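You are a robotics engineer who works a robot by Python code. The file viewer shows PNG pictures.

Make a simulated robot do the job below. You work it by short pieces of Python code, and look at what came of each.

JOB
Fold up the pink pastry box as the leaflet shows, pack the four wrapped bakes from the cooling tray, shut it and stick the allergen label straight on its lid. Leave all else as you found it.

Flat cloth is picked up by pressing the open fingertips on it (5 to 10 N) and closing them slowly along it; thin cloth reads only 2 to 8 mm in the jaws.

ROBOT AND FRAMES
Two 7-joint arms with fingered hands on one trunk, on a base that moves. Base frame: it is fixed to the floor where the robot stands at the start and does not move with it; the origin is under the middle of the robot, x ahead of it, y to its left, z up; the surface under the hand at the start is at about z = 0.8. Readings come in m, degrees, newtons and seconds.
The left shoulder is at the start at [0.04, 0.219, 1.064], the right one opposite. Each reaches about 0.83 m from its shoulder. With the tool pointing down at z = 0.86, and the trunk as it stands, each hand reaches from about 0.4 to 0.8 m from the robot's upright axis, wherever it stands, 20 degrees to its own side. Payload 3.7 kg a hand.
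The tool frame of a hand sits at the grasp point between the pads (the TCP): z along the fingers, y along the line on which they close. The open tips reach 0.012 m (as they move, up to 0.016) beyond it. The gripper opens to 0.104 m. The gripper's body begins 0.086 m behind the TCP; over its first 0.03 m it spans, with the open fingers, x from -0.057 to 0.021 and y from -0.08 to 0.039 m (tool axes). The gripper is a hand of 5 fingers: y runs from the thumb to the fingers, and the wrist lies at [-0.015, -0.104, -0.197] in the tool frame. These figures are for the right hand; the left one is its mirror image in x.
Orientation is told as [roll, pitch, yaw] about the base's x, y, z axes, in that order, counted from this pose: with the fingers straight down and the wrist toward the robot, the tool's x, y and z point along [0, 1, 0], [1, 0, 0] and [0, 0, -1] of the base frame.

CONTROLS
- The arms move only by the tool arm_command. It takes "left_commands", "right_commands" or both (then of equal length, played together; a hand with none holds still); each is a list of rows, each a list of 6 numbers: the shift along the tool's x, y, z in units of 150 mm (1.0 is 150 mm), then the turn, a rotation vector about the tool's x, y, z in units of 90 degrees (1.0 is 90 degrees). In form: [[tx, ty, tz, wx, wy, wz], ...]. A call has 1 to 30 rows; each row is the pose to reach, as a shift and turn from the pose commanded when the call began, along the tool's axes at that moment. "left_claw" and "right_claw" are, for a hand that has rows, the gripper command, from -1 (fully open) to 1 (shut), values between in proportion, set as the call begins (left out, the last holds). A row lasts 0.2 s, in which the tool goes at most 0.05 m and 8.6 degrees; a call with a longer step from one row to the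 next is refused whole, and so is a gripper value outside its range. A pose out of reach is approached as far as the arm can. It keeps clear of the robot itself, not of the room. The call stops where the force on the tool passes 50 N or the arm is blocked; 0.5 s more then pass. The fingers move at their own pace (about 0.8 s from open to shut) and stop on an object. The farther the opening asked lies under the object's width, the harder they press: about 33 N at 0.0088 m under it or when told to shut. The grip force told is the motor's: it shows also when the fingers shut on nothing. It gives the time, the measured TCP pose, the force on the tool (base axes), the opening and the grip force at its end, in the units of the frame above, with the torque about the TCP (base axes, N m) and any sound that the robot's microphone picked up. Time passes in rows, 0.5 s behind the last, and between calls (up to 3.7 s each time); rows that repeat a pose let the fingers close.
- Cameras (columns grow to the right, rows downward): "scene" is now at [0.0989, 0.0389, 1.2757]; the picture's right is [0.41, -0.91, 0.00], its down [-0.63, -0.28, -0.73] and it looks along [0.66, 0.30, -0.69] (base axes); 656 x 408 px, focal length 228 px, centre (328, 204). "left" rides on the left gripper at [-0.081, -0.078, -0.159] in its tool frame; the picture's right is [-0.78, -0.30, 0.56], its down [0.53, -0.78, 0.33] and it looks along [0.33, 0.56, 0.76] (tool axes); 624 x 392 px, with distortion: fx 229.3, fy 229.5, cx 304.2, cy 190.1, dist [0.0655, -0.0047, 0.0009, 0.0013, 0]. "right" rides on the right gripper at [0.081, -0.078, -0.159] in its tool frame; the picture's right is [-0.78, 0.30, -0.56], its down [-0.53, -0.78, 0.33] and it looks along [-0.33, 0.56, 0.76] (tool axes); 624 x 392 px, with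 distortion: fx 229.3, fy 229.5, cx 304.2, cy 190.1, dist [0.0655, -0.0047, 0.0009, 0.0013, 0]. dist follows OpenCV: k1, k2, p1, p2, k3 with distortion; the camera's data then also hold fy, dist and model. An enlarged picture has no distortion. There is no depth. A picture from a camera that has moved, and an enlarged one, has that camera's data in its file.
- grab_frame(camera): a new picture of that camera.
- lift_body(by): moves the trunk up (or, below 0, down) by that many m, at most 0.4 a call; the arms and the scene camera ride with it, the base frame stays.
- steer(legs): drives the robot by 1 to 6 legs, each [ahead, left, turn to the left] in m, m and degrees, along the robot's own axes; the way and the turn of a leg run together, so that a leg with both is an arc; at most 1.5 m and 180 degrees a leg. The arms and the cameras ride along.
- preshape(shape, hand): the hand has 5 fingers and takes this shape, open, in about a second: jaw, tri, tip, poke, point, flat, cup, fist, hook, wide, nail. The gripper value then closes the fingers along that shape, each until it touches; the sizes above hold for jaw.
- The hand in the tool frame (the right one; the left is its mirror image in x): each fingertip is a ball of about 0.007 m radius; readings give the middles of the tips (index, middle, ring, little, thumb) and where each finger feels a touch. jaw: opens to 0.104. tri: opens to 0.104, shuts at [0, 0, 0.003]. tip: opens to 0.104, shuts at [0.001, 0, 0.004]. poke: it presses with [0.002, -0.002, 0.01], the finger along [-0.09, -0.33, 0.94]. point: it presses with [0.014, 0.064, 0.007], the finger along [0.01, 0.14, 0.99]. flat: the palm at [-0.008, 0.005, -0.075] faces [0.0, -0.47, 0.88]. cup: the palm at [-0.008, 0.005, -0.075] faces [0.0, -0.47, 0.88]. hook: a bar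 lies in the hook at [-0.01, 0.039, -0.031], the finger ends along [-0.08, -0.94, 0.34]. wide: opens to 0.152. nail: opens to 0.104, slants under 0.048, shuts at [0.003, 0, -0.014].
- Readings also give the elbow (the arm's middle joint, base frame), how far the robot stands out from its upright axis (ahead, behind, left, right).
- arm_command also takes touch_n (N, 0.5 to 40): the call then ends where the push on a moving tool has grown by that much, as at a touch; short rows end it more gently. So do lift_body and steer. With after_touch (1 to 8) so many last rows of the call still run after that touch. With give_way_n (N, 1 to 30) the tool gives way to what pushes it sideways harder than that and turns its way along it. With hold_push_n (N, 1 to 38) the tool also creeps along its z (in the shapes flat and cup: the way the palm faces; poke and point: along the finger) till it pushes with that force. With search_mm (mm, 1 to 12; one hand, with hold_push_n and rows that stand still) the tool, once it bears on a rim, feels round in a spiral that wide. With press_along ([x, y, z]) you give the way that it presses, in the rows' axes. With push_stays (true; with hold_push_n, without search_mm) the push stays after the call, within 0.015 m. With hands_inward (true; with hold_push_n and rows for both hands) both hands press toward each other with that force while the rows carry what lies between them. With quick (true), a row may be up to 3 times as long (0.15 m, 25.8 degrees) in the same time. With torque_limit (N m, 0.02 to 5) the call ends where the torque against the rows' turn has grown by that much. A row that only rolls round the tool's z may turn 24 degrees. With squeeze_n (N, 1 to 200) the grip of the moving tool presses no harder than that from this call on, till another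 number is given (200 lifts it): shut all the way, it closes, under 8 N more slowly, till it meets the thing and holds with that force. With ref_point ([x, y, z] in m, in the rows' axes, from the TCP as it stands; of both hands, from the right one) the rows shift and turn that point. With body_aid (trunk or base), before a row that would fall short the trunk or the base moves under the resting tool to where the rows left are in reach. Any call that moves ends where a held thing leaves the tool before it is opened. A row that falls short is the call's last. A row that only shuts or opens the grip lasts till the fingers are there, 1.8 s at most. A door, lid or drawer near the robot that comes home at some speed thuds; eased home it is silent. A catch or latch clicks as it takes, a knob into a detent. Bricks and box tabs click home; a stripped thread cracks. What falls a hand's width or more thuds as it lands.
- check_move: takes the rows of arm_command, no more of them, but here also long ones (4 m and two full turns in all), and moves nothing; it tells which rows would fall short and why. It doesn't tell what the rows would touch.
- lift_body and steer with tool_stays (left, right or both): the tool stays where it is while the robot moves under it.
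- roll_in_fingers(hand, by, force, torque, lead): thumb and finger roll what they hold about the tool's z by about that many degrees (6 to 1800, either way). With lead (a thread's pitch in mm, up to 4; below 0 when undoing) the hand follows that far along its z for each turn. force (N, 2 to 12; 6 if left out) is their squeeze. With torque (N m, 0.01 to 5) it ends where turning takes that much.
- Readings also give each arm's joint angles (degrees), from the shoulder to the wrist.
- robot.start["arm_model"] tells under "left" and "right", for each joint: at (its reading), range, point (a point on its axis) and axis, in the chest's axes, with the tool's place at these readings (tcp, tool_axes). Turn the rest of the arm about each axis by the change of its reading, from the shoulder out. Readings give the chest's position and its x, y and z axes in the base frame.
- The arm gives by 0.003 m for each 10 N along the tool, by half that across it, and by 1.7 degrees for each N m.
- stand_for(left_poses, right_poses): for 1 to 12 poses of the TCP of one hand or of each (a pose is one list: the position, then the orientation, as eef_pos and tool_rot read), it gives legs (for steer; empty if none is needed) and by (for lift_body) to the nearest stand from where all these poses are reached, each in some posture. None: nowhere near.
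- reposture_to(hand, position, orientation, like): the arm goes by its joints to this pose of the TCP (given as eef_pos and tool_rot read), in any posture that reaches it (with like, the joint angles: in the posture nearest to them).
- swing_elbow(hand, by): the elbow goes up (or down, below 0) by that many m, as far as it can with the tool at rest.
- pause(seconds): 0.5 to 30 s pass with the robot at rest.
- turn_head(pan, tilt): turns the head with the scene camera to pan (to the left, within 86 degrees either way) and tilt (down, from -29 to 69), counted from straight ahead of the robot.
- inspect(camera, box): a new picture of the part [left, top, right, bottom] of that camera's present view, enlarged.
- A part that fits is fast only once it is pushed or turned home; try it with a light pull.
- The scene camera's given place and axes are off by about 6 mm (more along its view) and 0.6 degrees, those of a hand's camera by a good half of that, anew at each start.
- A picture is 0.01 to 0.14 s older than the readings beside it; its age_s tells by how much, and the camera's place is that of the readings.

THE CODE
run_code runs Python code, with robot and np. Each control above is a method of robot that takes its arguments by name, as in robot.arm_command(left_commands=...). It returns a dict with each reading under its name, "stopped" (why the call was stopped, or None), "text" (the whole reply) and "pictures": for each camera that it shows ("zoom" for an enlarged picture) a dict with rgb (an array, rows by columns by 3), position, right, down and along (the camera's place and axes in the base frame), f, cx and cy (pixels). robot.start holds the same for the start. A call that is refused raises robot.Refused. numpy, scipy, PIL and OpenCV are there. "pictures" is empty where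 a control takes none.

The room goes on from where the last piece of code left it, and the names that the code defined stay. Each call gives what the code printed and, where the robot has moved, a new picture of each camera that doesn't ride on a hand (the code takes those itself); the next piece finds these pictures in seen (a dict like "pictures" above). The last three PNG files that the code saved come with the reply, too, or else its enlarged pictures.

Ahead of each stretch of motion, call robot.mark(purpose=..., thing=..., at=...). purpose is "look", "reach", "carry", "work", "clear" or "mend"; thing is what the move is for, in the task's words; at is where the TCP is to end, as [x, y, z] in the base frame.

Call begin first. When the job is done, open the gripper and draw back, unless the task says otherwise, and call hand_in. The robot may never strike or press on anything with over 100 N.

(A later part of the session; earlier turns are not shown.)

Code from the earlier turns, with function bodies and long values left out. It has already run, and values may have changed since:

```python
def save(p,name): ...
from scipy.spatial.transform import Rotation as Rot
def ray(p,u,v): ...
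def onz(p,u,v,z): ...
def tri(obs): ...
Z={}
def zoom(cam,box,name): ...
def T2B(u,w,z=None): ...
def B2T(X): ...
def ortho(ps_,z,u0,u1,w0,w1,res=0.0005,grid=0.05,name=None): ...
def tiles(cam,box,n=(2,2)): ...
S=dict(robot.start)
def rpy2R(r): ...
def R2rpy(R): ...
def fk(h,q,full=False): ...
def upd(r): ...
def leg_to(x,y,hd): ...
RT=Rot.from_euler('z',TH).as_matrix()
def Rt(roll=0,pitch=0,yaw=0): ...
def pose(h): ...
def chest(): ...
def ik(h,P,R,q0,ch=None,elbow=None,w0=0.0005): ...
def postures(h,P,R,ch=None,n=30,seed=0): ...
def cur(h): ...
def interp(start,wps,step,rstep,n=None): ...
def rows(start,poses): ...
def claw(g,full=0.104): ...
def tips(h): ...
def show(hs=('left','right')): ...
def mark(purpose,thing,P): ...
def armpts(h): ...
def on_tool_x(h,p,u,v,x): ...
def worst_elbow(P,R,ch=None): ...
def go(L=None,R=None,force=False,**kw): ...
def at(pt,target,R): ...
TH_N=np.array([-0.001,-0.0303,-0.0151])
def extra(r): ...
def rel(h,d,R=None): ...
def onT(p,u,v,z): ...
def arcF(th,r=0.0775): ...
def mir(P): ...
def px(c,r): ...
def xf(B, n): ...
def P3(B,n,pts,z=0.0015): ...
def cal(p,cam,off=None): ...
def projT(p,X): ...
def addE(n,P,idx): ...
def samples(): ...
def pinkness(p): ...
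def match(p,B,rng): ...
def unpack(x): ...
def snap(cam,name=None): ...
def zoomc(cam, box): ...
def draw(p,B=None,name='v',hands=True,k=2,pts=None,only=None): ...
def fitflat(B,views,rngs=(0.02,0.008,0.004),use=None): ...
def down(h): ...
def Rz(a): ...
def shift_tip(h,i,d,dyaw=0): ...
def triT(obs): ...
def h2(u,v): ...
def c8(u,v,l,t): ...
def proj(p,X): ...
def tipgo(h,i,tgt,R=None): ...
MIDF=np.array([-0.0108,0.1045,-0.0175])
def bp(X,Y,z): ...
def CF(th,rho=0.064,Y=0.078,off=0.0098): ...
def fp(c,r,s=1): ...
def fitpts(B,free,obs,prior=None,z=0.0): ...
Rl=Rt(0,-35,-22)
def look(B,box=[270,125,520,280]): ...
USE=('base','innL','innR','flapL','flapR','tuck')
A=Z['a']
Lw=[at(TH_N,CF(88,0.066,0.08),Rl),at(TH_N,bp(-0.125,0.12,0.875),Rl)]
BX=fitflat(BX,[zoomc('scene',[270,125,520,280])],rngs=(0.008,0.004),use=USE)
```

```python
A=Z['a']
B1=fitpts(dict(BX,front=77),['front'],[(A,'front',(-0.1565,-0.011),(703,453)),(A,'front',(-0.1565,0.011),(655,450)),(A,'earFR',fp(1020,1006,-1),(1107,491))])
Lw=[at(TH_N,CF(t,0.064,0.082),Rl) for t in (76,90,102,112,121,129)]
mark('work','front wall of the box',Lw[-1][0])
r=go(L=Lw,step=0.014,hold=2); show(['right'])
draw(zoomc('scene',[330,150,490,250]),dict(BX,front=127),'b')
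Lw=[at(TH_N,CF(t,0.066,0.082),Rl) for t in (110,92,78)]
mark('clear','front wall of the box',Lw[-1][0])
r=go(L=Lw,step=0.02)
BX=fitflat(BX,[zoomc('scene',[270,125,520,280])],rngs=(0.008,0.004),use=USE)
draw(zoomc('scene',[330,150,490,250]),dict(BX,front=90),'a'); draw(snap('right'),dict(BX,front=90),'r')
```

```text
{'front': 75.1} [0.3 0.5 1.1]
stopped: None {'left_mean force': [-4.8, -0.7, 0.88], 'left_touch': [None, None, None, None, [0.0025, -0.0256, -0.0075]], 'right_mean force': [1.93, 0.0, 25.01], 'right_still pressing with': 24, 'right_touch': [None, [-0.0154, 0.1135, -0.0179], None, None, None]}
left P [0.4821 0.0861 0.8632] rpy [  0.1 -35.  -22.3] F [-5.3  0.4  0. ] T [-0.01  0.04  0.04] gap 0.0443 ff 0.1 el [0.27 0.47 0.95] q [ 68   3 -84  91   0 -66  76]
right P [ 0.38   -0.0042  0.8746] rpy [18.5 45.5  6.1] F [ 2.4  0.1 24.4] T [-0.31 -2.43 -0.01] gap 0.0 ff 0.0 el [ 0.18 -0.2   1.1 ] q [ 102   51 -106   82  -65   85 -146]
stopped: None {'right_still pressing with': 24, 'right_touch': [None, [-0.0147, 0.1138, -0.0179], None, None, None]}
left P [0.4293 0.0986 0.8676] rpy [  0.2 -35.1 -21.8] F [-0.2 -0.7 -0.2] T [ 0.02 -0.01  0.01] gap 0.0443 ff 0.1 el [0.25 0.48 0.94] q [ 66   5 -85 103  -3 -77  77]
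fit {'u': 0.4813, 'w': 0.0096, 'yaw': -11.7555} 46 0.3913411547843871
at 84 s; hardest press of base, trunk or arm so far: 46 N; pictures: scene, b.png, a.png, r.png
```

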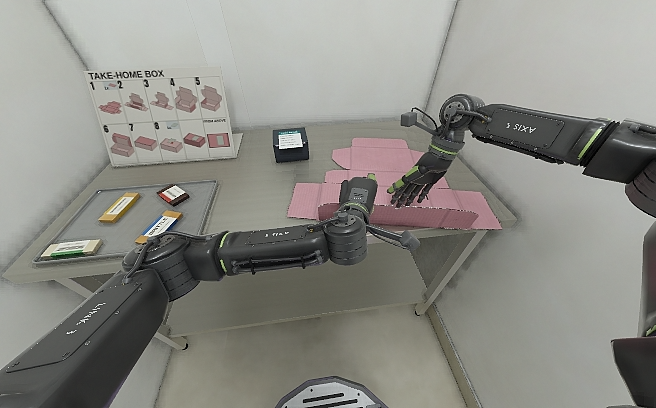

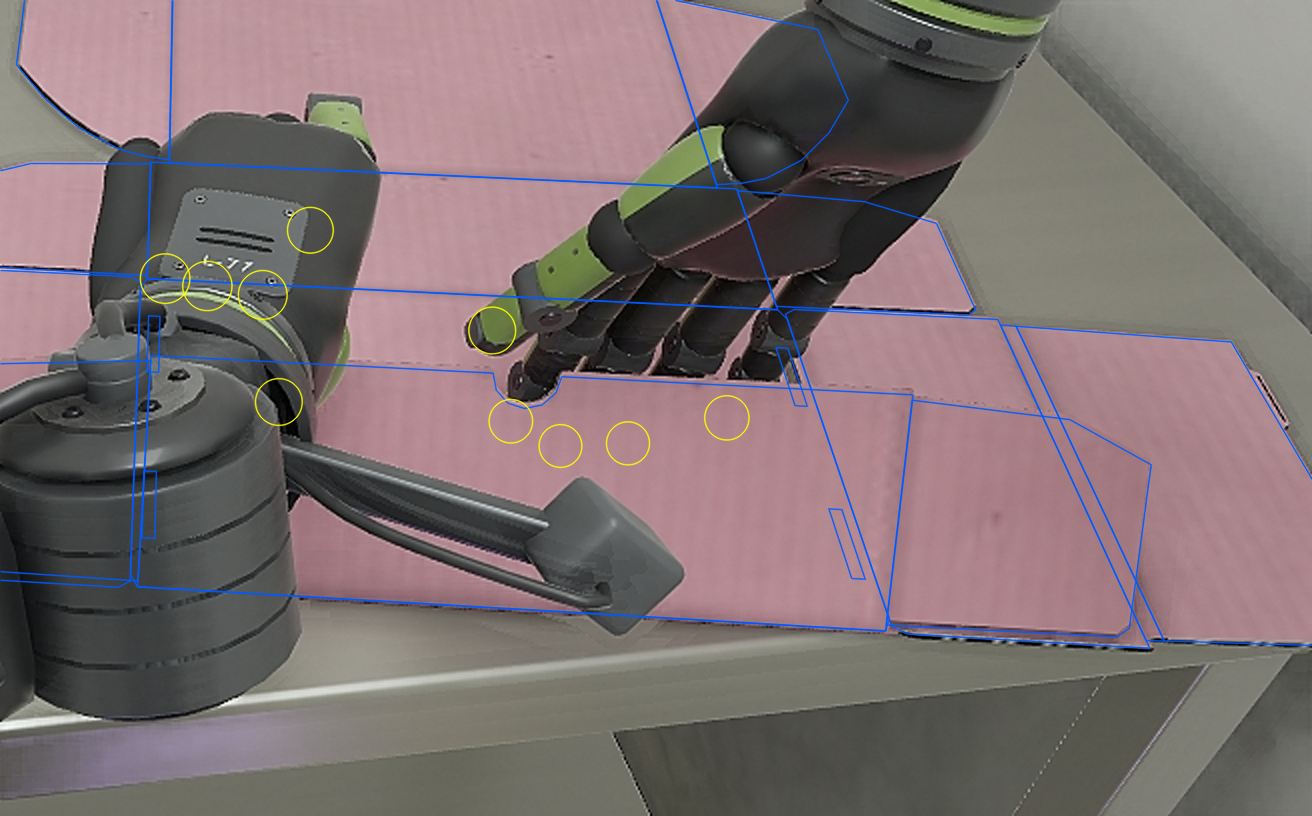

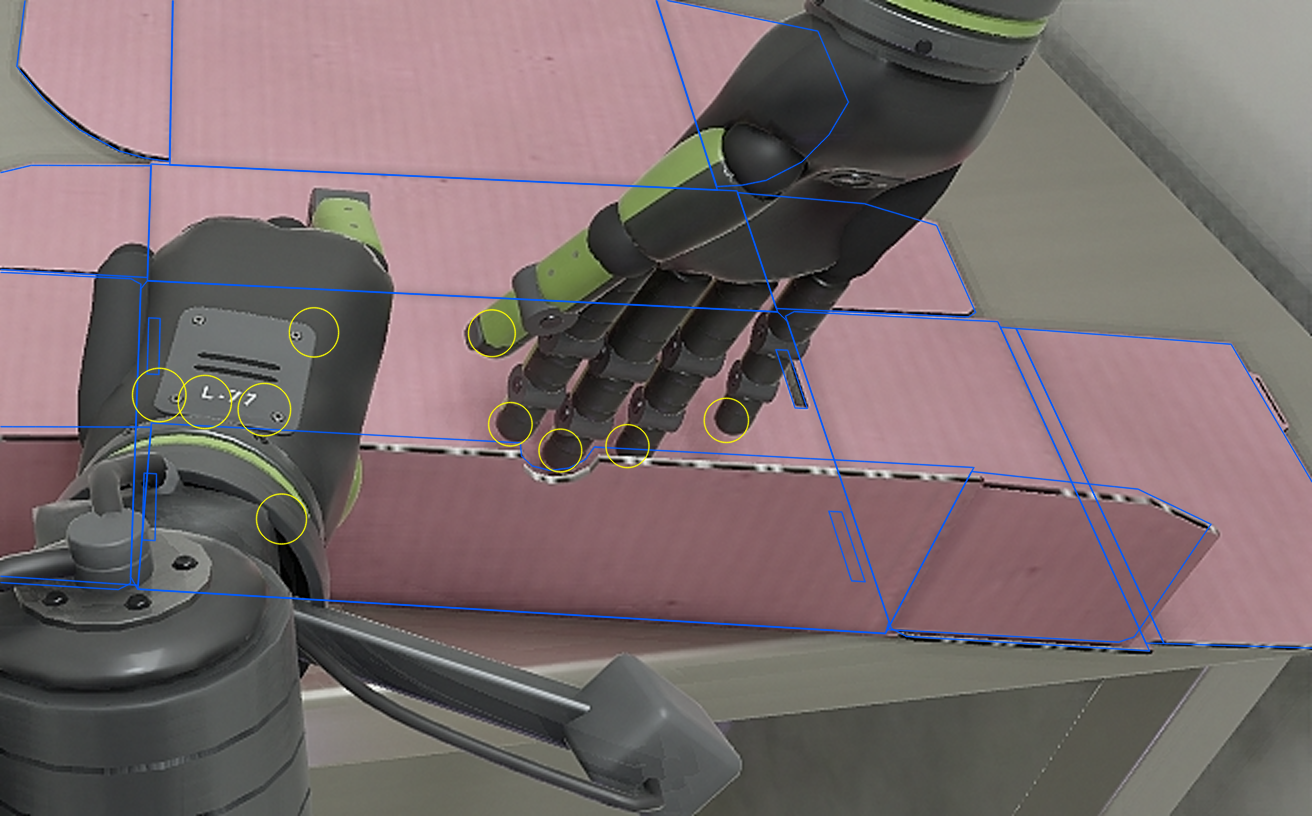

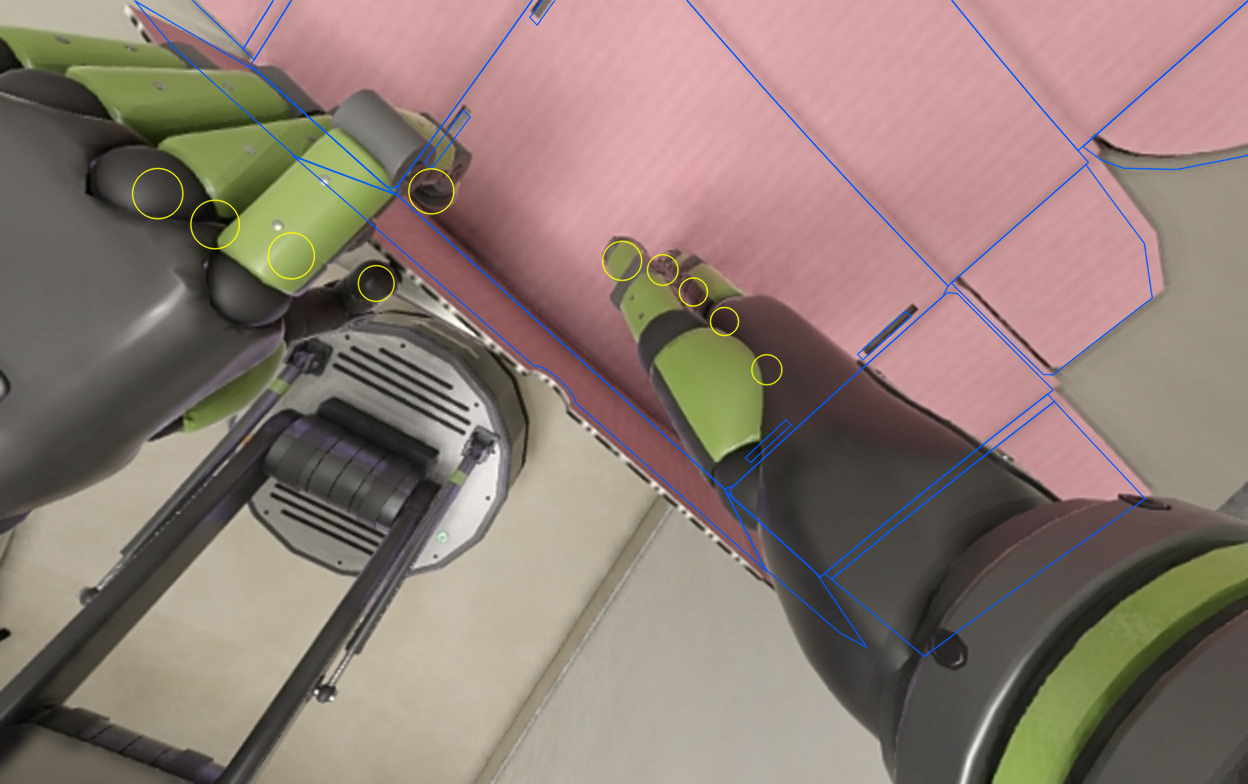

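```python
BX['front']=87
def chest_at(u,w,hd,z=1.065): return np.array([u,w,z]),Rz(hd)
ch=chest_at(-0.04,0.30,-15)
Pt=np.array([0.40,0.0,0.99]); Rq=Rt(0,0,-8)
for o in postures('right',Pt,Rq,ch,n=24): print(o)
q0=np.array(S['right_joint angles'])
print('L'); Rf=Rt(0,-16,-70); MIDL=MIDF*[-1,1,1]
P,_=at(MIDL,[0.675,0.12,0.825],Rf)
for o in postures('left',P,Rf,ch,n=12): print(o)
```

```text
(array([ 0.16, -0.13,  0.96]), array([  65.,   29.,  -29.,  110.,   46., -115.,   36.]), 0)
(array([ 0.16, -0.13,  0.96]), array([  65.,   29.,  -29.,  110.,   46., -115.,   36.]), 0)
(array([ 0.16, -0.13,  0.96]), array([  65.,   29.,  -29.,  110.,   46., -115.,   36.]), 0)
(array([ 0.16, -0.13,  0.96]), array([  65.,   29.,  -29.,  110.,   46., -115.,   36.]), 0)
(array([ 0.16, -0.13,  0.96]), array([  65.,   29.,  -29.,  110.,   46., -115.,   36.]), 0)
(array([ 0.16, -0.13,  0.96]), array([  65.,   29.,  -29.,  110.,   46., -115.,   36.]), 0)
(array([ 0.15, -0.15,  0.98]), array([  68.,   32.,  -34.,  110., -130.,  112., -141.]), 3)
(array([ 0.13, -0.18,  1.03]), array([  79.,   42.,  -51.,  110.,   61., -100.,   48.]), 15)
(array([ 0.09, -0.2 ,  1.11]), array([ 101.,   49.,  -80.,  110., -107.,   83., -125.]), 32)
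(array([ 0.08, -0.2 ,  1.15]), array([ 114.,   49.,  -97.,  110., -102.,   74., -123.]), 34)
(array([ 0.08, -0.2 ,  1.16]), array([-65., 131.,  82., 110.,  78., -74.,  57.]), 1)
(array([ 0.06, -0.18,  1.21]), array([-49., 134.,  61., 110.,  85., -61.,  59.]), 13)
(array([ 0.05, -0.12,  1.29]), array([ -31.,  147.,   35.,  110.,  -81.,   41., -122.]), 0)
L
(array([0.32, 0.46, 0.9 ]), array([ 54.,   7., -15.,  49.,  57., -66., -52.]), 30)
(array([0.33, 0.47, 0.9 ]), array([ 56.,  10., -23.,  49.,  64., -63., -50.]), 33)
(array([0.3 , 0.38, 0.91]), array([ 56., -12.,  28.,  49.,  19., -79., -69.]), 11)
(array([0.35, 0.52, 0.94]), array([ 64.,  20., -56.,  49., -88.,  49., 133.]), 39)
(array([0.3 , 0.34, 0.95]), array([ 65., -20.,  58.,  49.,  -6., -80., -82.]), 3)
(array([0.3 , 0.33, 0.97]), array([ 70., -22.,  72.,  49., 164.,  79.,  93.]), 0)
(array([0.3 , 0.32, 0.97]), array([ 70., -23.,  73.,  49., -17., -79., -88.]), 0)
(array([0.37, 0.53, 1.02]), array([  82.,   23., -102.,   49.,  -40.,   33.,  121.]), 45)
at 84 s; hardest press of base, trunk or arm so far: 46 N; pictures: none, as the robot has not moved
```

```python
def sweep(h,qa,qb,ch,n=11):
    cp,cR=ch
    for s in np.linspace(0,1,n):
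        p,r_,pts,_=fk(h,qa+(qb-qa)*s,True); P=cp+cR@p; R=cR@r_
        sx=1 if h=='right' else -1
        print('%.1f'%s,'tcp',np.round(P,2),'fing',np.round(P+R@[0,0.07,0],2),'cam',np.round(P+R@[sx*0.081,-0.078,-0.159],2),'wr',np.round(cp+cR@pts[5],2),'el',np.round(cp+cR@pts[3],2))
qa=ik('right',np.array([0.38,0.0,0.98]),Rt(0,25,-5),q0)[0]; print(qa)
qb,e,a,el=ik('right',Pt,Rq,np.array([110,49,-92,110,77,-77,56.]),ch); print(qb,e,a,el)
sweep('right',qa,qb,ch)
```

```text
[ 118.8192   52.2291 -103.5371   99.5567  -80.7384   89.1722 -128.9468]
[110.1563  49.4008 -91.8212 110.4726  76.5842 -76.7618  56.4761] 5.8417322543288365e-09 3.2416888623895423e-06 [ 0.0837 -0.1988  1.1402]
0.0 tcp [ 0.33 -0.06  0.98] fing [ 0.39 -0.08  0.95] cam [0.36 0.02 1.16] wr [ 0.32 -0.07  1.2 ] el [ 0.06 -0.2   1.16]
0.1 tcp [0.36 0.04 1.01] fing [0.41 0.02 0.97] cam [0.38 0.02 1.2 ] wr [ 0.32 -0.06  1.2 ] el [ 0.06 -0.2   1.16]
0.2 tcp [0.38 0.11 1.07] fing [0.43 0.1  1.02] cam [0.4  0.   1.23] wr [ 0.31 -0.05  1.2 ] el [ 0.06 -0.2   1.16]
0.3 tcp [0.41 0.15 1.14] fing [0.45 0.15 1.08] cam [ 0.41 -0.03  1.22] wr [ 0.31 -0.05  1.2 ] el [ 0.07 -0.2   1.16]
0.4 tcp [0.45 0.14 1.21] fing [0.47 0.17 1.15] cam [ 0.42 -0.05  1.19] wr [ 0.31 -0.04  1.2 ] el [ 0.07 -0.2   1.15]
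0.5 tcp [0.48 0.1  1.23] fing [0.5  0.15 1.19] cam [ 0.4  -0.05  1.15] wr [ 0.31 -0.03  1.19] el [ 0.07 -0.2   1.15]
0.6 tcp [0.51 0.05 1.22] fing [0.53 0.12 1.21] cam [ 0.37 -0.03  1.11] wr [ 0.31 -0.03  1.19] el [ 0.07 -0.2   1.15]
0.7 tcp [0.52 0.01 1.17] fing [0.55 0.08 1.19] cam [0.34 0.02 1.1 ] wr [ 0.3  -0.02  1.19] el [ 0.08 -0.2   1.15]
0.8 tcp [ 0.51 -0.01  1.11] fing [0.55 0.04 1.14] cam [0.32 0.06 1.11] wr [ 0.3  -0.01  1.19] el [ 0.08 -0.2   1.14]
0.9 tcp [ 0.46 -0.01  1.04] fing [0.53 0.01 1.06] cam [0.32 0.08 1.14] wr [ 0.3  -0.01  1.19] el [ 0.08 -0.2   1.14]
1.0 tcp [ 0.4  -0.    0.99] fing [ 0.47 -0.01  0.99] cam [0.33 0.09 1.15] wr [ 0.29 -0.    1.19] el [ 0.08 -0.2   1.14]
at 84 s; hardest press of base, trunk or arm so far: 46 N; pictures: none, as the robot has not moved
```

```python
PL,RL=cur('left'); PR,RR=cur('right')
Lw=[(PL+[-0.02,0.02,0.03],RL),([0.39,0.30,0.95],Rt(0,-25,-35)),([0.40,0.40,0.95],Rt(0,-16,-45))]
Rw=[(pose('right')[0]+[0.005,0,0.03],pose('right')[1]),([0.40,0.02,0.99],Rt(0,25,0))]
go(Lw,Rw,check=True)
mark('clear','front wall of the box',Rw[-1][0])
r=go(Lw,Rw); print(S['stands out'])
def drive(u,w,hd):
    g=T2B(u,w,0); r=upd(robot.steer(legs=[leg_to(g[0],g[1],17.4+hd)])); extra(r); print('chest',chest()[0],S['robot x, y, heading'],S['stands out']); return r
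mark('reach','back wall of the box',[0.46,0.33,0.95])
drive(-0.04,0.30,-15); show()
```

```text
9 every row is in reach
left fingertips at the last pose, as now bent (base frame): [[0.284, 0.491, 0.971], [0.253, 0.519, 0.994], [0.255, 0.535, 1.002], [0.259, 0.547, 1.006], [0.234, 0.517, 0.956]]
right fingertips at the last pose, as now bent (base frame): [[0.47, 0.178, 0.956], [0.481, 0.157, 0.946], [0.484, 0.135, 0.955], [0.478, 0.11, 0.976], [0.439, 0.198, 0.995]]
left P [0.4025 0.4009 0.9503] rpy [ -0.2 -15.9 -44.9] F [ 0.2  0.  -0.6] T [ 0.05 -0.01  0.01] gap 0.0443 ff 0.0 el [0.12 0.75 1.05] q [ 82  64 -70 120  82 -50  13]
right P [0.406  0.0188 0.9836] rpy [-0.1 30.4 -0.2] F [0.1 0.1 0. ] T [-0.02  0.02  0.03] gap 0.0 ff 0.1 el [ 0.19 -0.18  1.17] q [ 118   44 -105   88  -75   91 -138]
[0.587, 0.397, 0.566, 0.5]
chest [-0.0322  0.3023  1.0657] [-0.1237, 0.2812, 2.1] [0.587, 0.397, 0.567, 0.5]
left P [0.4624 0.323  0.9485] rpy [ -0.1 -15.9 -60.2] F [ 0.3 -0.1  0.2] T [-0.03  0.02  0.01] gap 0.0443 ff 0.0 el [0.29 0.73 1.05] q [ 82  64 -70 120  82 -50  14]
right P [ 0.3647 -0.0477  0.984 ] rpy [ -0.2  30.4 -15.6] F [ 1.  -0.3 -0.1] T [0.05 0.05 0.03] gap 0.0 ff 0.0 el [ 0.1  -0.18  1.17] q [ 118   44 -105   88  -75   91 -138]
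at 89 s; hardest press of base, trunk or arm so far: 46 N; pictures: scene
```

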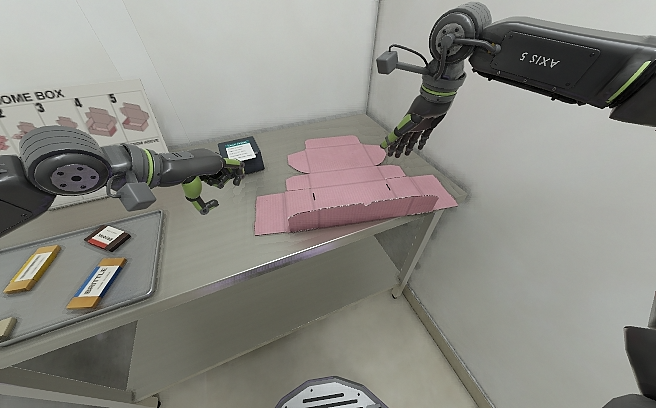

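```python
def cur(h):
    P,R=pose(h); F=RT.T@np.array(S[h+'_contact_force']); T=RT.T@np.array(S[h+'_wrist_torque'])
    if np.linalg.norm(F)>2.5:
        f=R.T@F; P=P-R@(f*np.array([0.00015,0.00015,0.0003]))
    if np.linalg.norm(T)>0.2: R=Rot.from_rotvec(-T*np.radians(1.7)).as_matrix()@R
    return P,R
def repost(h,P,R,like):
    r=upd(robot.reposture_to(hand=h,position=[float(v) for v in RT@np.array(P)],orientation=[float(v) for v in R2rpy(RT@R)],like=[float(v) for v in like])); extra(r); show([h]); return r
BX=fitflat(BX,[zoomc('scene',[245,125,470,245])],rngs=(0.008,0.004),use=USE)
Pt=np.array([0.40,0.0,0.97]); Rq=Rt(0,0,-11)
qb,e,a,el=ik('right',Pt,Rq,np.array([110,49,-92,110,77,-77,56.])); print(qb,el)
mark('reach','front wall of the box',Pt)
upd(robot.preshape(shape='jaw',hand='right'))
try: repost('right',Pt,Rq,qb)
except robot.Refused as ex: print('refused',ex)
print(S['stands out'])
```

```text
fit {'u': 0.4807, 'w': 0.01, 'yaw': -11.7778} 69 0.3858782383581376
[108.7063  50.3585 -93.1735 113.6662  73.1318 -76.9064  61.7537] [ 0.0877 -0.2     1.1336]
right P [0.4009 0.0025 0.9697] rpy [  0.2  -0.1 -10.9] F [-0.4  0.2 -0.5] T [-0.03  0.03  0.01] gap 0.0989 ff 0.1 el [ 0.09 -0.2   1.13] q [107  50 -91 113  73 -78  61]
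[0.576, 0.398, 0.566, 0.514]
at 94 s; hardest press of base, trunk or arm so far: 46 N; pictures: scene, 222_zoom.png
```

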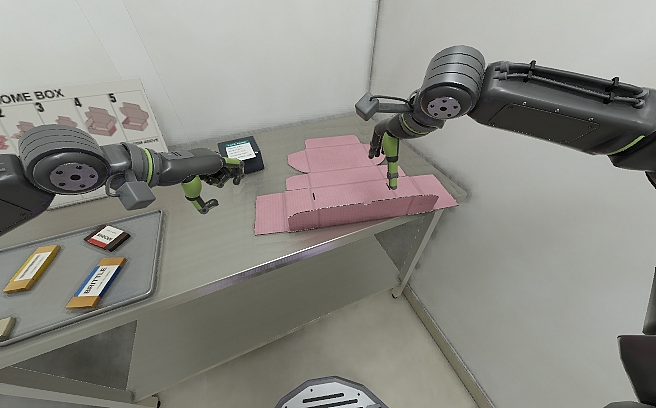

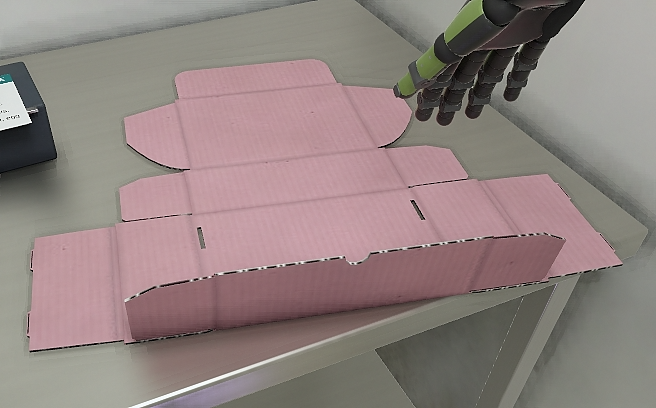

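```python
Rq=Rt(0,0,BX['yaw'])
g=bp(-0.0822,-0.02,0.852)
mark('reach','front wall of the box',g)
r=go(R=[(g+[0,0,0.05],Rq),(g,Rq)],rg=0.045,step=0.03)
r=go(R=[(g,Rq)],rg=0.0,hold=1,squeeze_n=16); print(S['right_fingertips'])
def rigid(B0,B1,PR):
    R0_,t0=xf(B0,'base'); R1,t1=xf(B1,'base'); D=R1@R0_.T; return (D@(PR[0]-t0)+t1,D@PR[1])
B2=dict(BX,u=0.418,w=-0.012,yaw=0.0)
Rw=[rigid(BX,B2,cur('right'))]; print(Rw[0][0],worst_elbow(*Rw[0])); go(R=Rw,check=True)
mark('carry','pink pastry box',Rw[-1][0])
r=go(R=Rw,step=0.012,rstep=2.5); print(S['stands out'])
zs=zoomc('scene',[235,125,480,265]); BX=fitflat(B2,[zs],rngs=(0.02,0.008,0.004),use=USE); draw(zs,BX,'a')
```

```text
right P [0.3961 0.0048 0.8507] rpy [ -0.4   0.1 -11.6] F [-0.8  0.1  1. ] T [-0.02  0.02 -0.02] gap 0.0443 ff 0.0 el [ 0.09 -0.2   1.07] q [ 93  51 -96 117  55 -71  70]
right P [0.3961 0.0077 0.8541] rpy [ -0.    0.1 -12.2] F [ 0.1  0.1 -0.1] T [0. 0. 0.] gap 0.0197 ff 0.1 el [ 0.09 -0.2   1.07] q [ 93  51 -96 118  55 -71  71]
[[0.0062, 0.0161, 0.0035], [-0.0107, 0.0175, 0.0041], [-0.0283, 0.0193, 0.0004], [-0.0431, 0.0216, -0.0122], [-0.0005, -0.0206, 0.0032]]
[ 0.3357 -0.0316  0.8541] (np.float64(-0.234702206195604), np.float64(-0.04579679015090904))
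2 every row is in reach
right fingertips at the last pose, as now bent (base frame): [[0.341, 0.079, 0.849], [0.347, 0.063, 0.849], [0.354, 0.047, 0.853], [0.361, 0.034, 0.865], [0.312, 0.064, 0.85]]
stopped: None {'right_touch': [[0.0037, 0.0, 0.0048], [-0.01, -0.002, 0.0024], [-0.0273, -0.0046, 0.001], None, [-0.0011, -0.0045, 0.0016]]}
right P [ 0.336  -0.032   0.8532] rpy [-0.1 -0.2 -0.3] F [-0.4  0.1 -0.2] T [ 0.03 -0.04  0.03] gap 0.0003 ff 15.9 el [ 0.   -0.23  1.07] q [ 94  68 -98 126  61 -61  52]
[0.52, 0.399, 0.566, 0.573]
fit {'u': 0.4226, 'w': -0.0247, 'yaw': -7.1395} 68 0.3415317553606227
at 99 s; hardest press of base, trunk or arm so far: 46 N; pictures: scene, a.png
```

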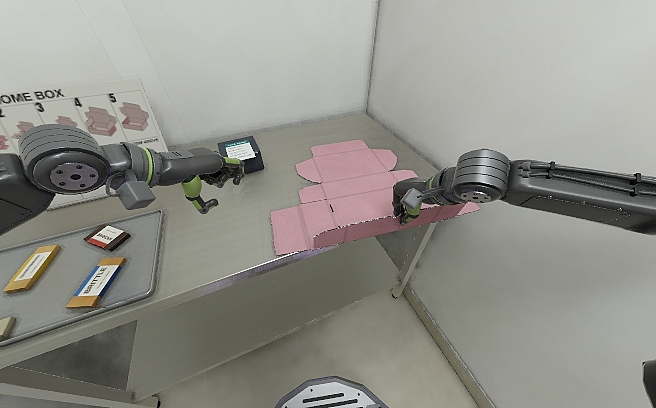

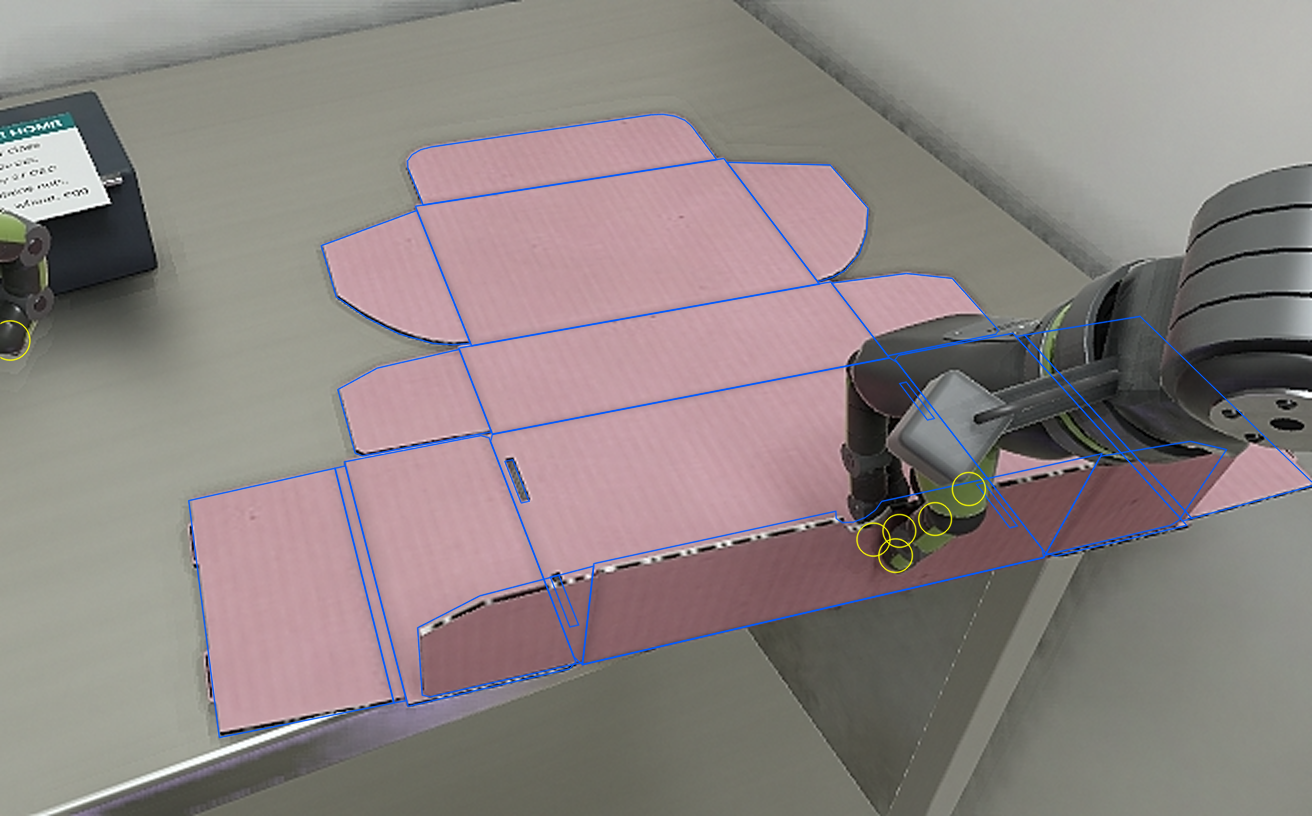

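```python
def Ry(a): return Rot.from_euler('y',a,degrees=True).as_matrix()
def Rx(a): return Rot.from_euler('x',a,degrees=True).as_matrix()
def backpose(th,r=0.17,Y=0.158,off=0.0098):
    t=np.radians(th); c=bp(0.0795+r*np.cos(t)+off*np.sin(t),Y,0.8015+r*np.sin(t)-off*np.cos(t))
    roll=np.interp(th,[20,45,123],[18,34,100]); yw=np.interp(th,[20,80],[-60,-88])
    return at(TH_N,c,Rz(BX['yaw'])@Ry(-roll)@Rt(0,-45,yw))
def track(h,poses,ch=None,q=None):
    q=np.array(S[h+'_joint angles']) if q is None else q; sx=1 if h=='right' else -1
    for P,R in poses:
        q,e,a,el=ik(h,P,R,q,ch); print(np.round(q).astype(int),'err %.3f %.1f'%(e,a),'el',np.round(el,2),'wr',np.round(P+R@[-0.015*sx,-0.104,-0.197],3),'cam',np.round(P+R@[0.081*sx,-0.078,-0.159],3))
    return q
ch=chest_at(-0.01,0.29,-27)
track('left',[backpose(t) for t in (20,30,45,60,75,90,105,123)],ch)
track('right',[cur('right'),(cur('right')[0]+[0.04,0,-0.04],cur('right')[1])],ch); print(worst_elbow(*cur('right'),ch))
```

```text
[ 74  35 -93  62  52  22  15] err 0.000 0.0 el [0.43 0.49 0.99] wr [0.608 0.277 0.9  ] cam [0.542 0.197 0.873]
[ 77  38 -95  66  48  24  14] err 0.000 0.0 el [0.43 0.51 1.01] wr [0.605 0.283 0.922] cam [0.537 0.209 0.886]
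[ 82  42 -98  74  42  25  12] err 0.000 0.0 el [0.43 0.53 1.03] wr [0.592 0.291 0.955] cam [0.525 0.226 0.905]
[ 85  46 -98  84  36  24   5] err 0.000 0.0 el [0.43 0.55 1.04] wr [0.568 0.298 0.982] cam [0.508 0.242 0.914]
[  89   50 -100   95   30   19   -2] err 0.000 0.0 el [0.42 0.57 1.06] wr [0.533 0.304 1.004] cam [0.487 0.257 0.92 ]
[ 82  54 -91 107  25  11 -14] err 0.000 0.0 el [0.41 0.59 1.04] wr [0.484 0.309 1.004] cam [0.457 0.264 0.912]
[ 66  56 -77 117  16   3 -25] err 0.000 0.0 el [0.4  0.61 0.99] wr [0.435 0.316 0.985] cam [0.428 0.267 0.89 ]
[ 46  54 -64 125   2  -2 -38] err 0.000 0.0 el [0.37 0.62 0.93] wr [0.383 0.322 0.946] cam [0.402 0.271 0.854]
[ 93  52 -97 123  60 -60  53] err 0.000 0.0 el [ 0.01 -0.23  1.07] wr [ 0.231 -0.046  1.05 ] cam [0.258 0.05  1.012]
[ 88  45 -99 113  56 -56  53] err 0.000 0.0 el [ 0.04 -0.22  1.05] wr [ 0.271 -0.046  1.01 ] cam [0.298 0.05  0.972]
(np.float64(-0.23347461299819255), np.float64(-0.046149679254361586))
at 99 s; hardest press of base, trunk or arm so far: 46 N; pictures: none, as the robot has not moved
```

```python
g=T2B(-0.015,0.29,0); leg=leg_to(g[0],g[1],17.4-27)
mark('reach','back wall of the box',[0.48,0.21,0.95])
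r=upd(robot.steer(legs=[leg],tool_stays='right')); extra(r); show(); print(chest()[0],S['stands out'])
zs=zoomc('scene',[190,115,440,265]); BX=fitflat(BX,[zs],rngs=(0.012,0.006,0.004),use=USE)
piv=np.array([0.385,0,0.80])
def about(PR,piv,D): return (piv+D@(PR[0]-piv),D@PR[1])
Rw=[about(cur('right'),piv,Ry(-a)) for a in (5,10,15)]
mark('work','pink pastry box',Rw[-1][0])
r=go(R=Rw,step=0.006,rstep=3)
def tilted(B,a):
    R_,t=xf(B,'base'); D=Ry(-a); e=Rot.from_matrix(D@R_).as_euler('xyz',degrees=True); t=piv+D@(t-piv); return dict(B,u=t[0],w=t[1],z=t[2],roll=e[0],pitch=e[1],yaw=e[2])
draw(zoomc('scene',[190,105,440,265]),tilted(BX,15),'a'); draw(snap('left'),tilted(BX,15),'l'); draw(snap('right'),tilted(BX,15),'r')
```

```text
stopped: None {'right_touch': [[0.002, 0.0005, 0.0044], [-0.0086, -0.0006, 0.0023], [-0.0265, -0.0056, 0.0019], None, [-0.0021, -0.0036, 0.0019]]}
left P [0.4741 0.2067 0.9498] rpy [ -0.2 -16.  -71.9] F [-0.5  0.1  0. ] T [ 0.   -0.03 -0.04] gap 0.0443 ff 0.1 el [0.38 0.64 1.05] q [ 82  64 -71 120  82 -50  14]
right P [ 0.3371 -0.0316  0.8544] rpy [ 0.2  0.1 -0.1] F [-0.7 -1.5  0.8] T [ 0.03 -0.01 -0.02] gap 0.0001 ff 15.8 el [ 0.01 -0.23  1.07] q [ 93  51 -96 122  61 -60  52]
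[-0.015   0.2871  1.066 ] [0.52, 0.397, 0.567, 0.519]
fit {'u': 0.4201, 'w': -0.0247, 'yaw': -7.5874} 62 0.23517214661685804
stopped: None {'right_touch': [[0.0018, 0.0001, 0.0038], [-0.0091, -0.0007, 0.003], [-0.0274, -0.0049, 0.0015], None, [-0.0016, -0.0032, 0.0015]]}
right P [ 0.3253 -0.0312  0.8415] rpy [  0.2 -15.    0. ] F [-1.2 -0.9  2.9] T [0.   0.   0.01] gap 0.0001 ff 15.7 el [-0.05 -0.24  1.04] q [ 83  60 -95 132  34 -52  64]
at 102 s; hardest press of base, trunk or arm so far: 46 N; pictures: scene, a.png, l.png, r.png
```

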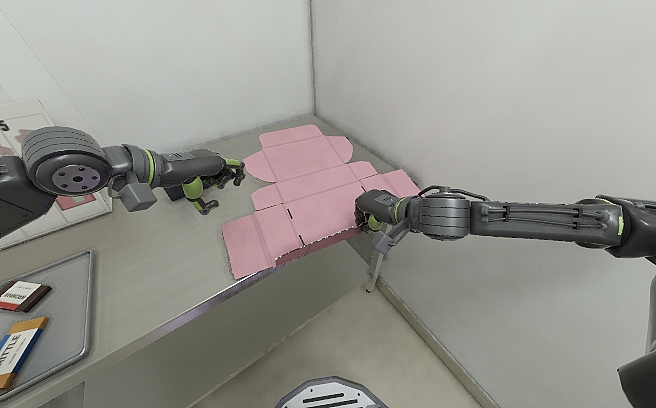

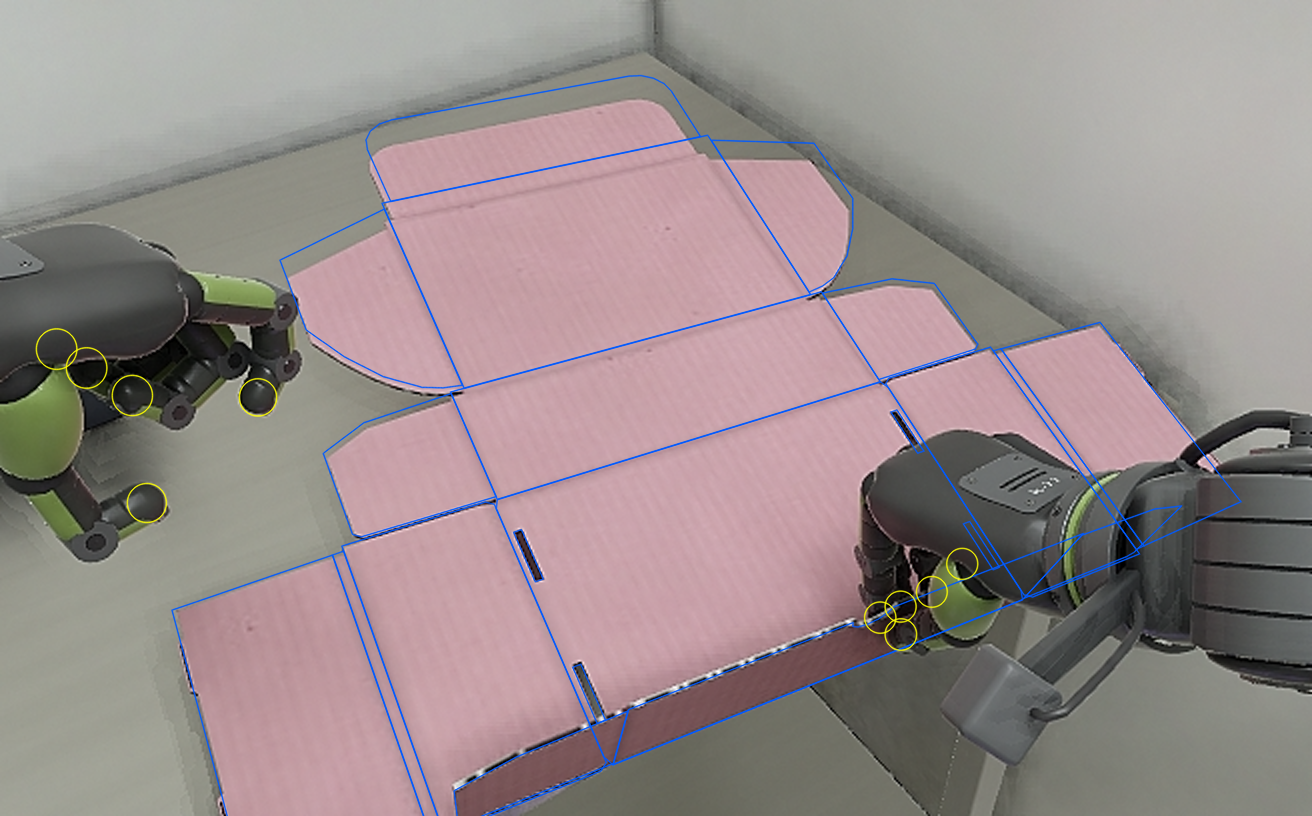

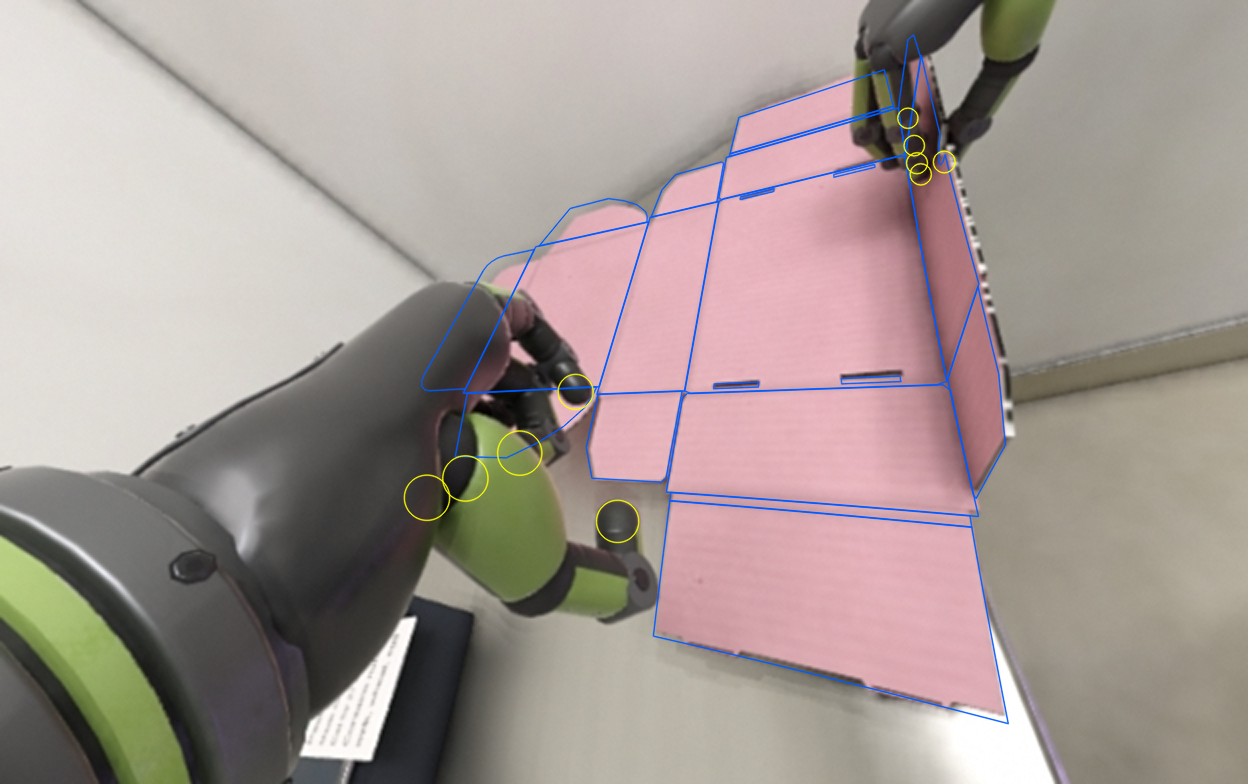

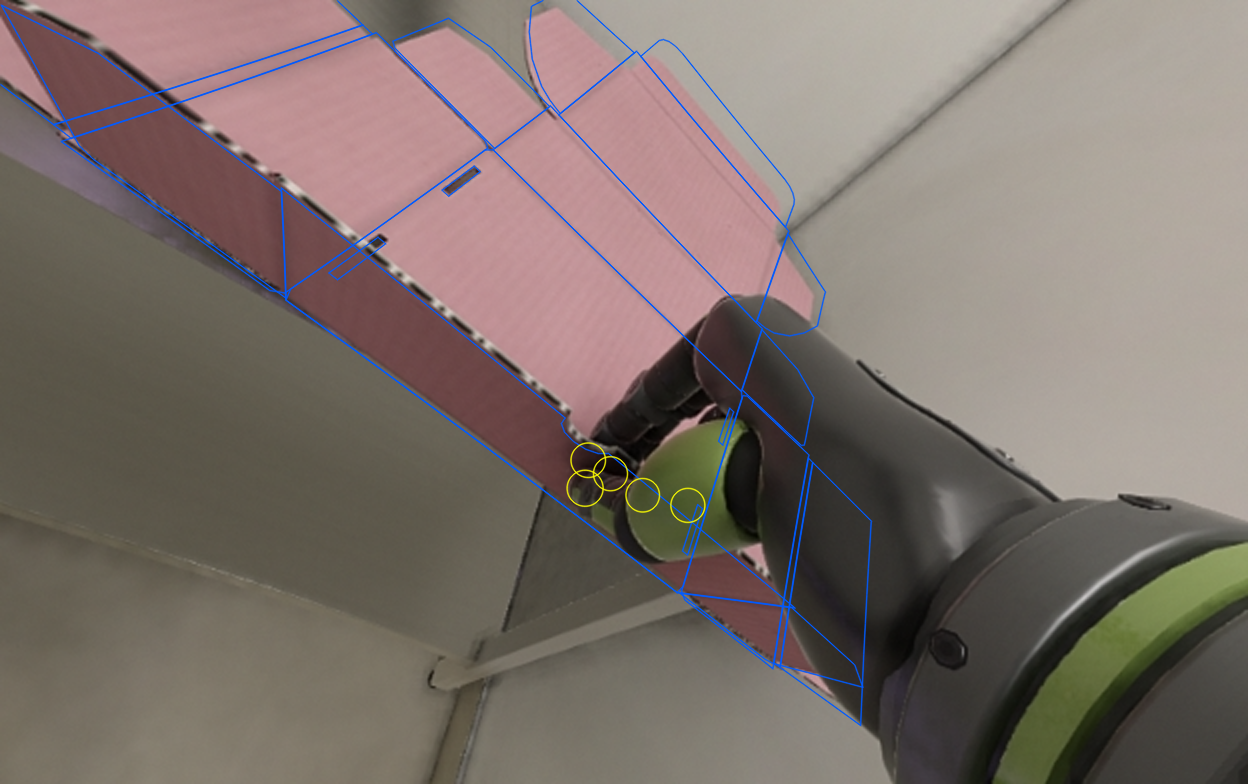

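```python
A=Z['a']; BT=tilted(BX,15)
BT=fitpts(BT,['back','lid'],[(A,'flapL',fp(996,296),(290,279)),(A,'flapL',fp(996,392),(309,340)),(A,'flapR',fp(996,296,-1),(811,161)),(A,'lid',(0.3096,-0.113),(709,154)),(A,'lid',(0.156,0.113),(461,393)),(Z['r'],'flapL',fp(996,296),(558,8))])
c=P3(BT,'flapL',(0.25,0.158),-0.0145)[0]; print(c,P3(BT,'flapL',(0.25,0.18),-0.0015))
R_in=Rz(BX['yaw'])@Ry(-10)@Rt(0,-43,-60); dvec=Rz(BX['yaw']-60)@np.array([1,0,0.])
pre=at(TH_N,c-0.042*dvec+[0,0,-0.002],R_in)
Lw=[at(TH_N,c-0.075*dvec+[0,0,0.05],Rz(BX['yaw'])@Ry(-6)@Rt(0,-35,-60)),pre]
track('left',Lw+[at(TH_N,c,R_in)]); go(L=Lw+[at(TH_N,c,R_in)],check=True)
print(pre[0]+np.array([[0.058,0.039,-0.086],[0.058,0.01,-0.04],[0.058,-0.04,-0.116],[0.045,0.02,-0.03],[0,-0.06,-0.03]])@R_in.T)
```

```text
{'back': -3.1, 'lid': -2.0} [2.  0.5 0.6 1.6 1.  1.1]
[0.6832 0.0991 0.8538] [[0.6838 0.1208 0.8674]]
[ 63  44 -57  78  97 -27 -35] err 0.000 0.0 el [0.41 0.55 0.97] wr [0.596 0.328 1.003] cam [0.526 0.252 0.98 ]
[ 48  32 -38  68 109 -25 -69] err 0.000 0.0 el [0.38 0.5  0.89] wr [0.601 0.31  0.92 ] cam [0.532 0.232 0.9  ]
[ 53  24 -38  58 109 -27 -74] err 0.000 0.0 el [0.39 0.46 0.9 ] wr [0.617 0.271 0.922] cam [0.548 0.193 0.902]
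8 every row is in reach
left fingertips at the last pose, as now bent (base frame): [[0.644, 0.263, 0.896], [0.622, 0.306, 0.895], [0.628, 0.322, 0.901], [0.634, 0.333, 0.905], [0.623, 0.298, 0.853]]
[[0.7048 0.1607 0.9585]
 [0.7178 0.1501 0.9068]
 [0.6811 0.2322 0.9202]
 [0.7113 0.132  0.9055]
 [0.6578 0.1676 0.84  ]]
at 102 s; hardest press of base, trunk or arm so far: 46 N; pictures: scene
```

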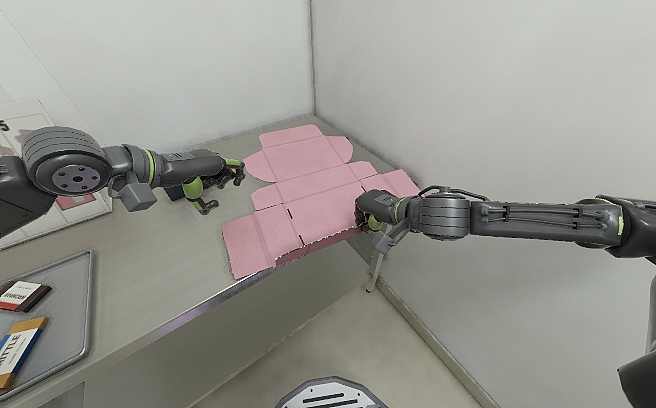

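```python
mark('reach','lid flap of the box',at(TH_N,c,R_in)[0])
r=go(L=Lw[:1])
if S['left_elbow'][2]>0.95:
    r=go(L=[pre],step=0.03); print(tips('left')[[0,4]])
    if S['left_elbow'][2]>0.91:
        r=go(L=[at(TH_N,c,R_in)],step=0.015); print(tips('left')[[0,4]])
draw(zoomc('scene',[190,105,440,265]),BT,'a'); draw(snap('left'),BT,'l')
```

```text
stopped: None {'right_touch': [[0.0021, 0.0001, 0.004], [-0.0093, 0.0004, 0.0032], [-0.0268, -0.0054, 0.0013], None, [-0.0027, -0.0042, 0.0026]]}
left P [0.6693 0.1379 0.906 ] rpy [  6.2 -37.7 -71.3] F [ 0.2  0.  -0.1] T [ 0.01 -0.01 -0.02] gap 0.0443 ff 0.1 el [0.41 0.56 0.98] q [ 66  45 -63  77 103 -24 -37]
stopped: None {'right_touch': [[0.0013, 0.0003, 0.0039], [-0.0088, 0.0, 0.003], [-0.0267, -0.0051, 0.0013], None, [-0.0019, -0.0047, 0.0018]]}
left P [0.6775 0.1096 0.8653] rpy [ 13.1 -47.4 -76.7] F [0.8 1.4 0.6] T [0.   0.   0.05] gap 0.0443 ff 0.0 el [0.39 0.52 0.9 ] q [ 51  34 -44  70 115 -22 -71]
[[0.6761 0.099  0.8954]
 [0.6659 0.138  0.853 ]]
at 105 s; hardest press of base, trunk or arm so far: 46 N; pictures: scene, a.png, l.png
```

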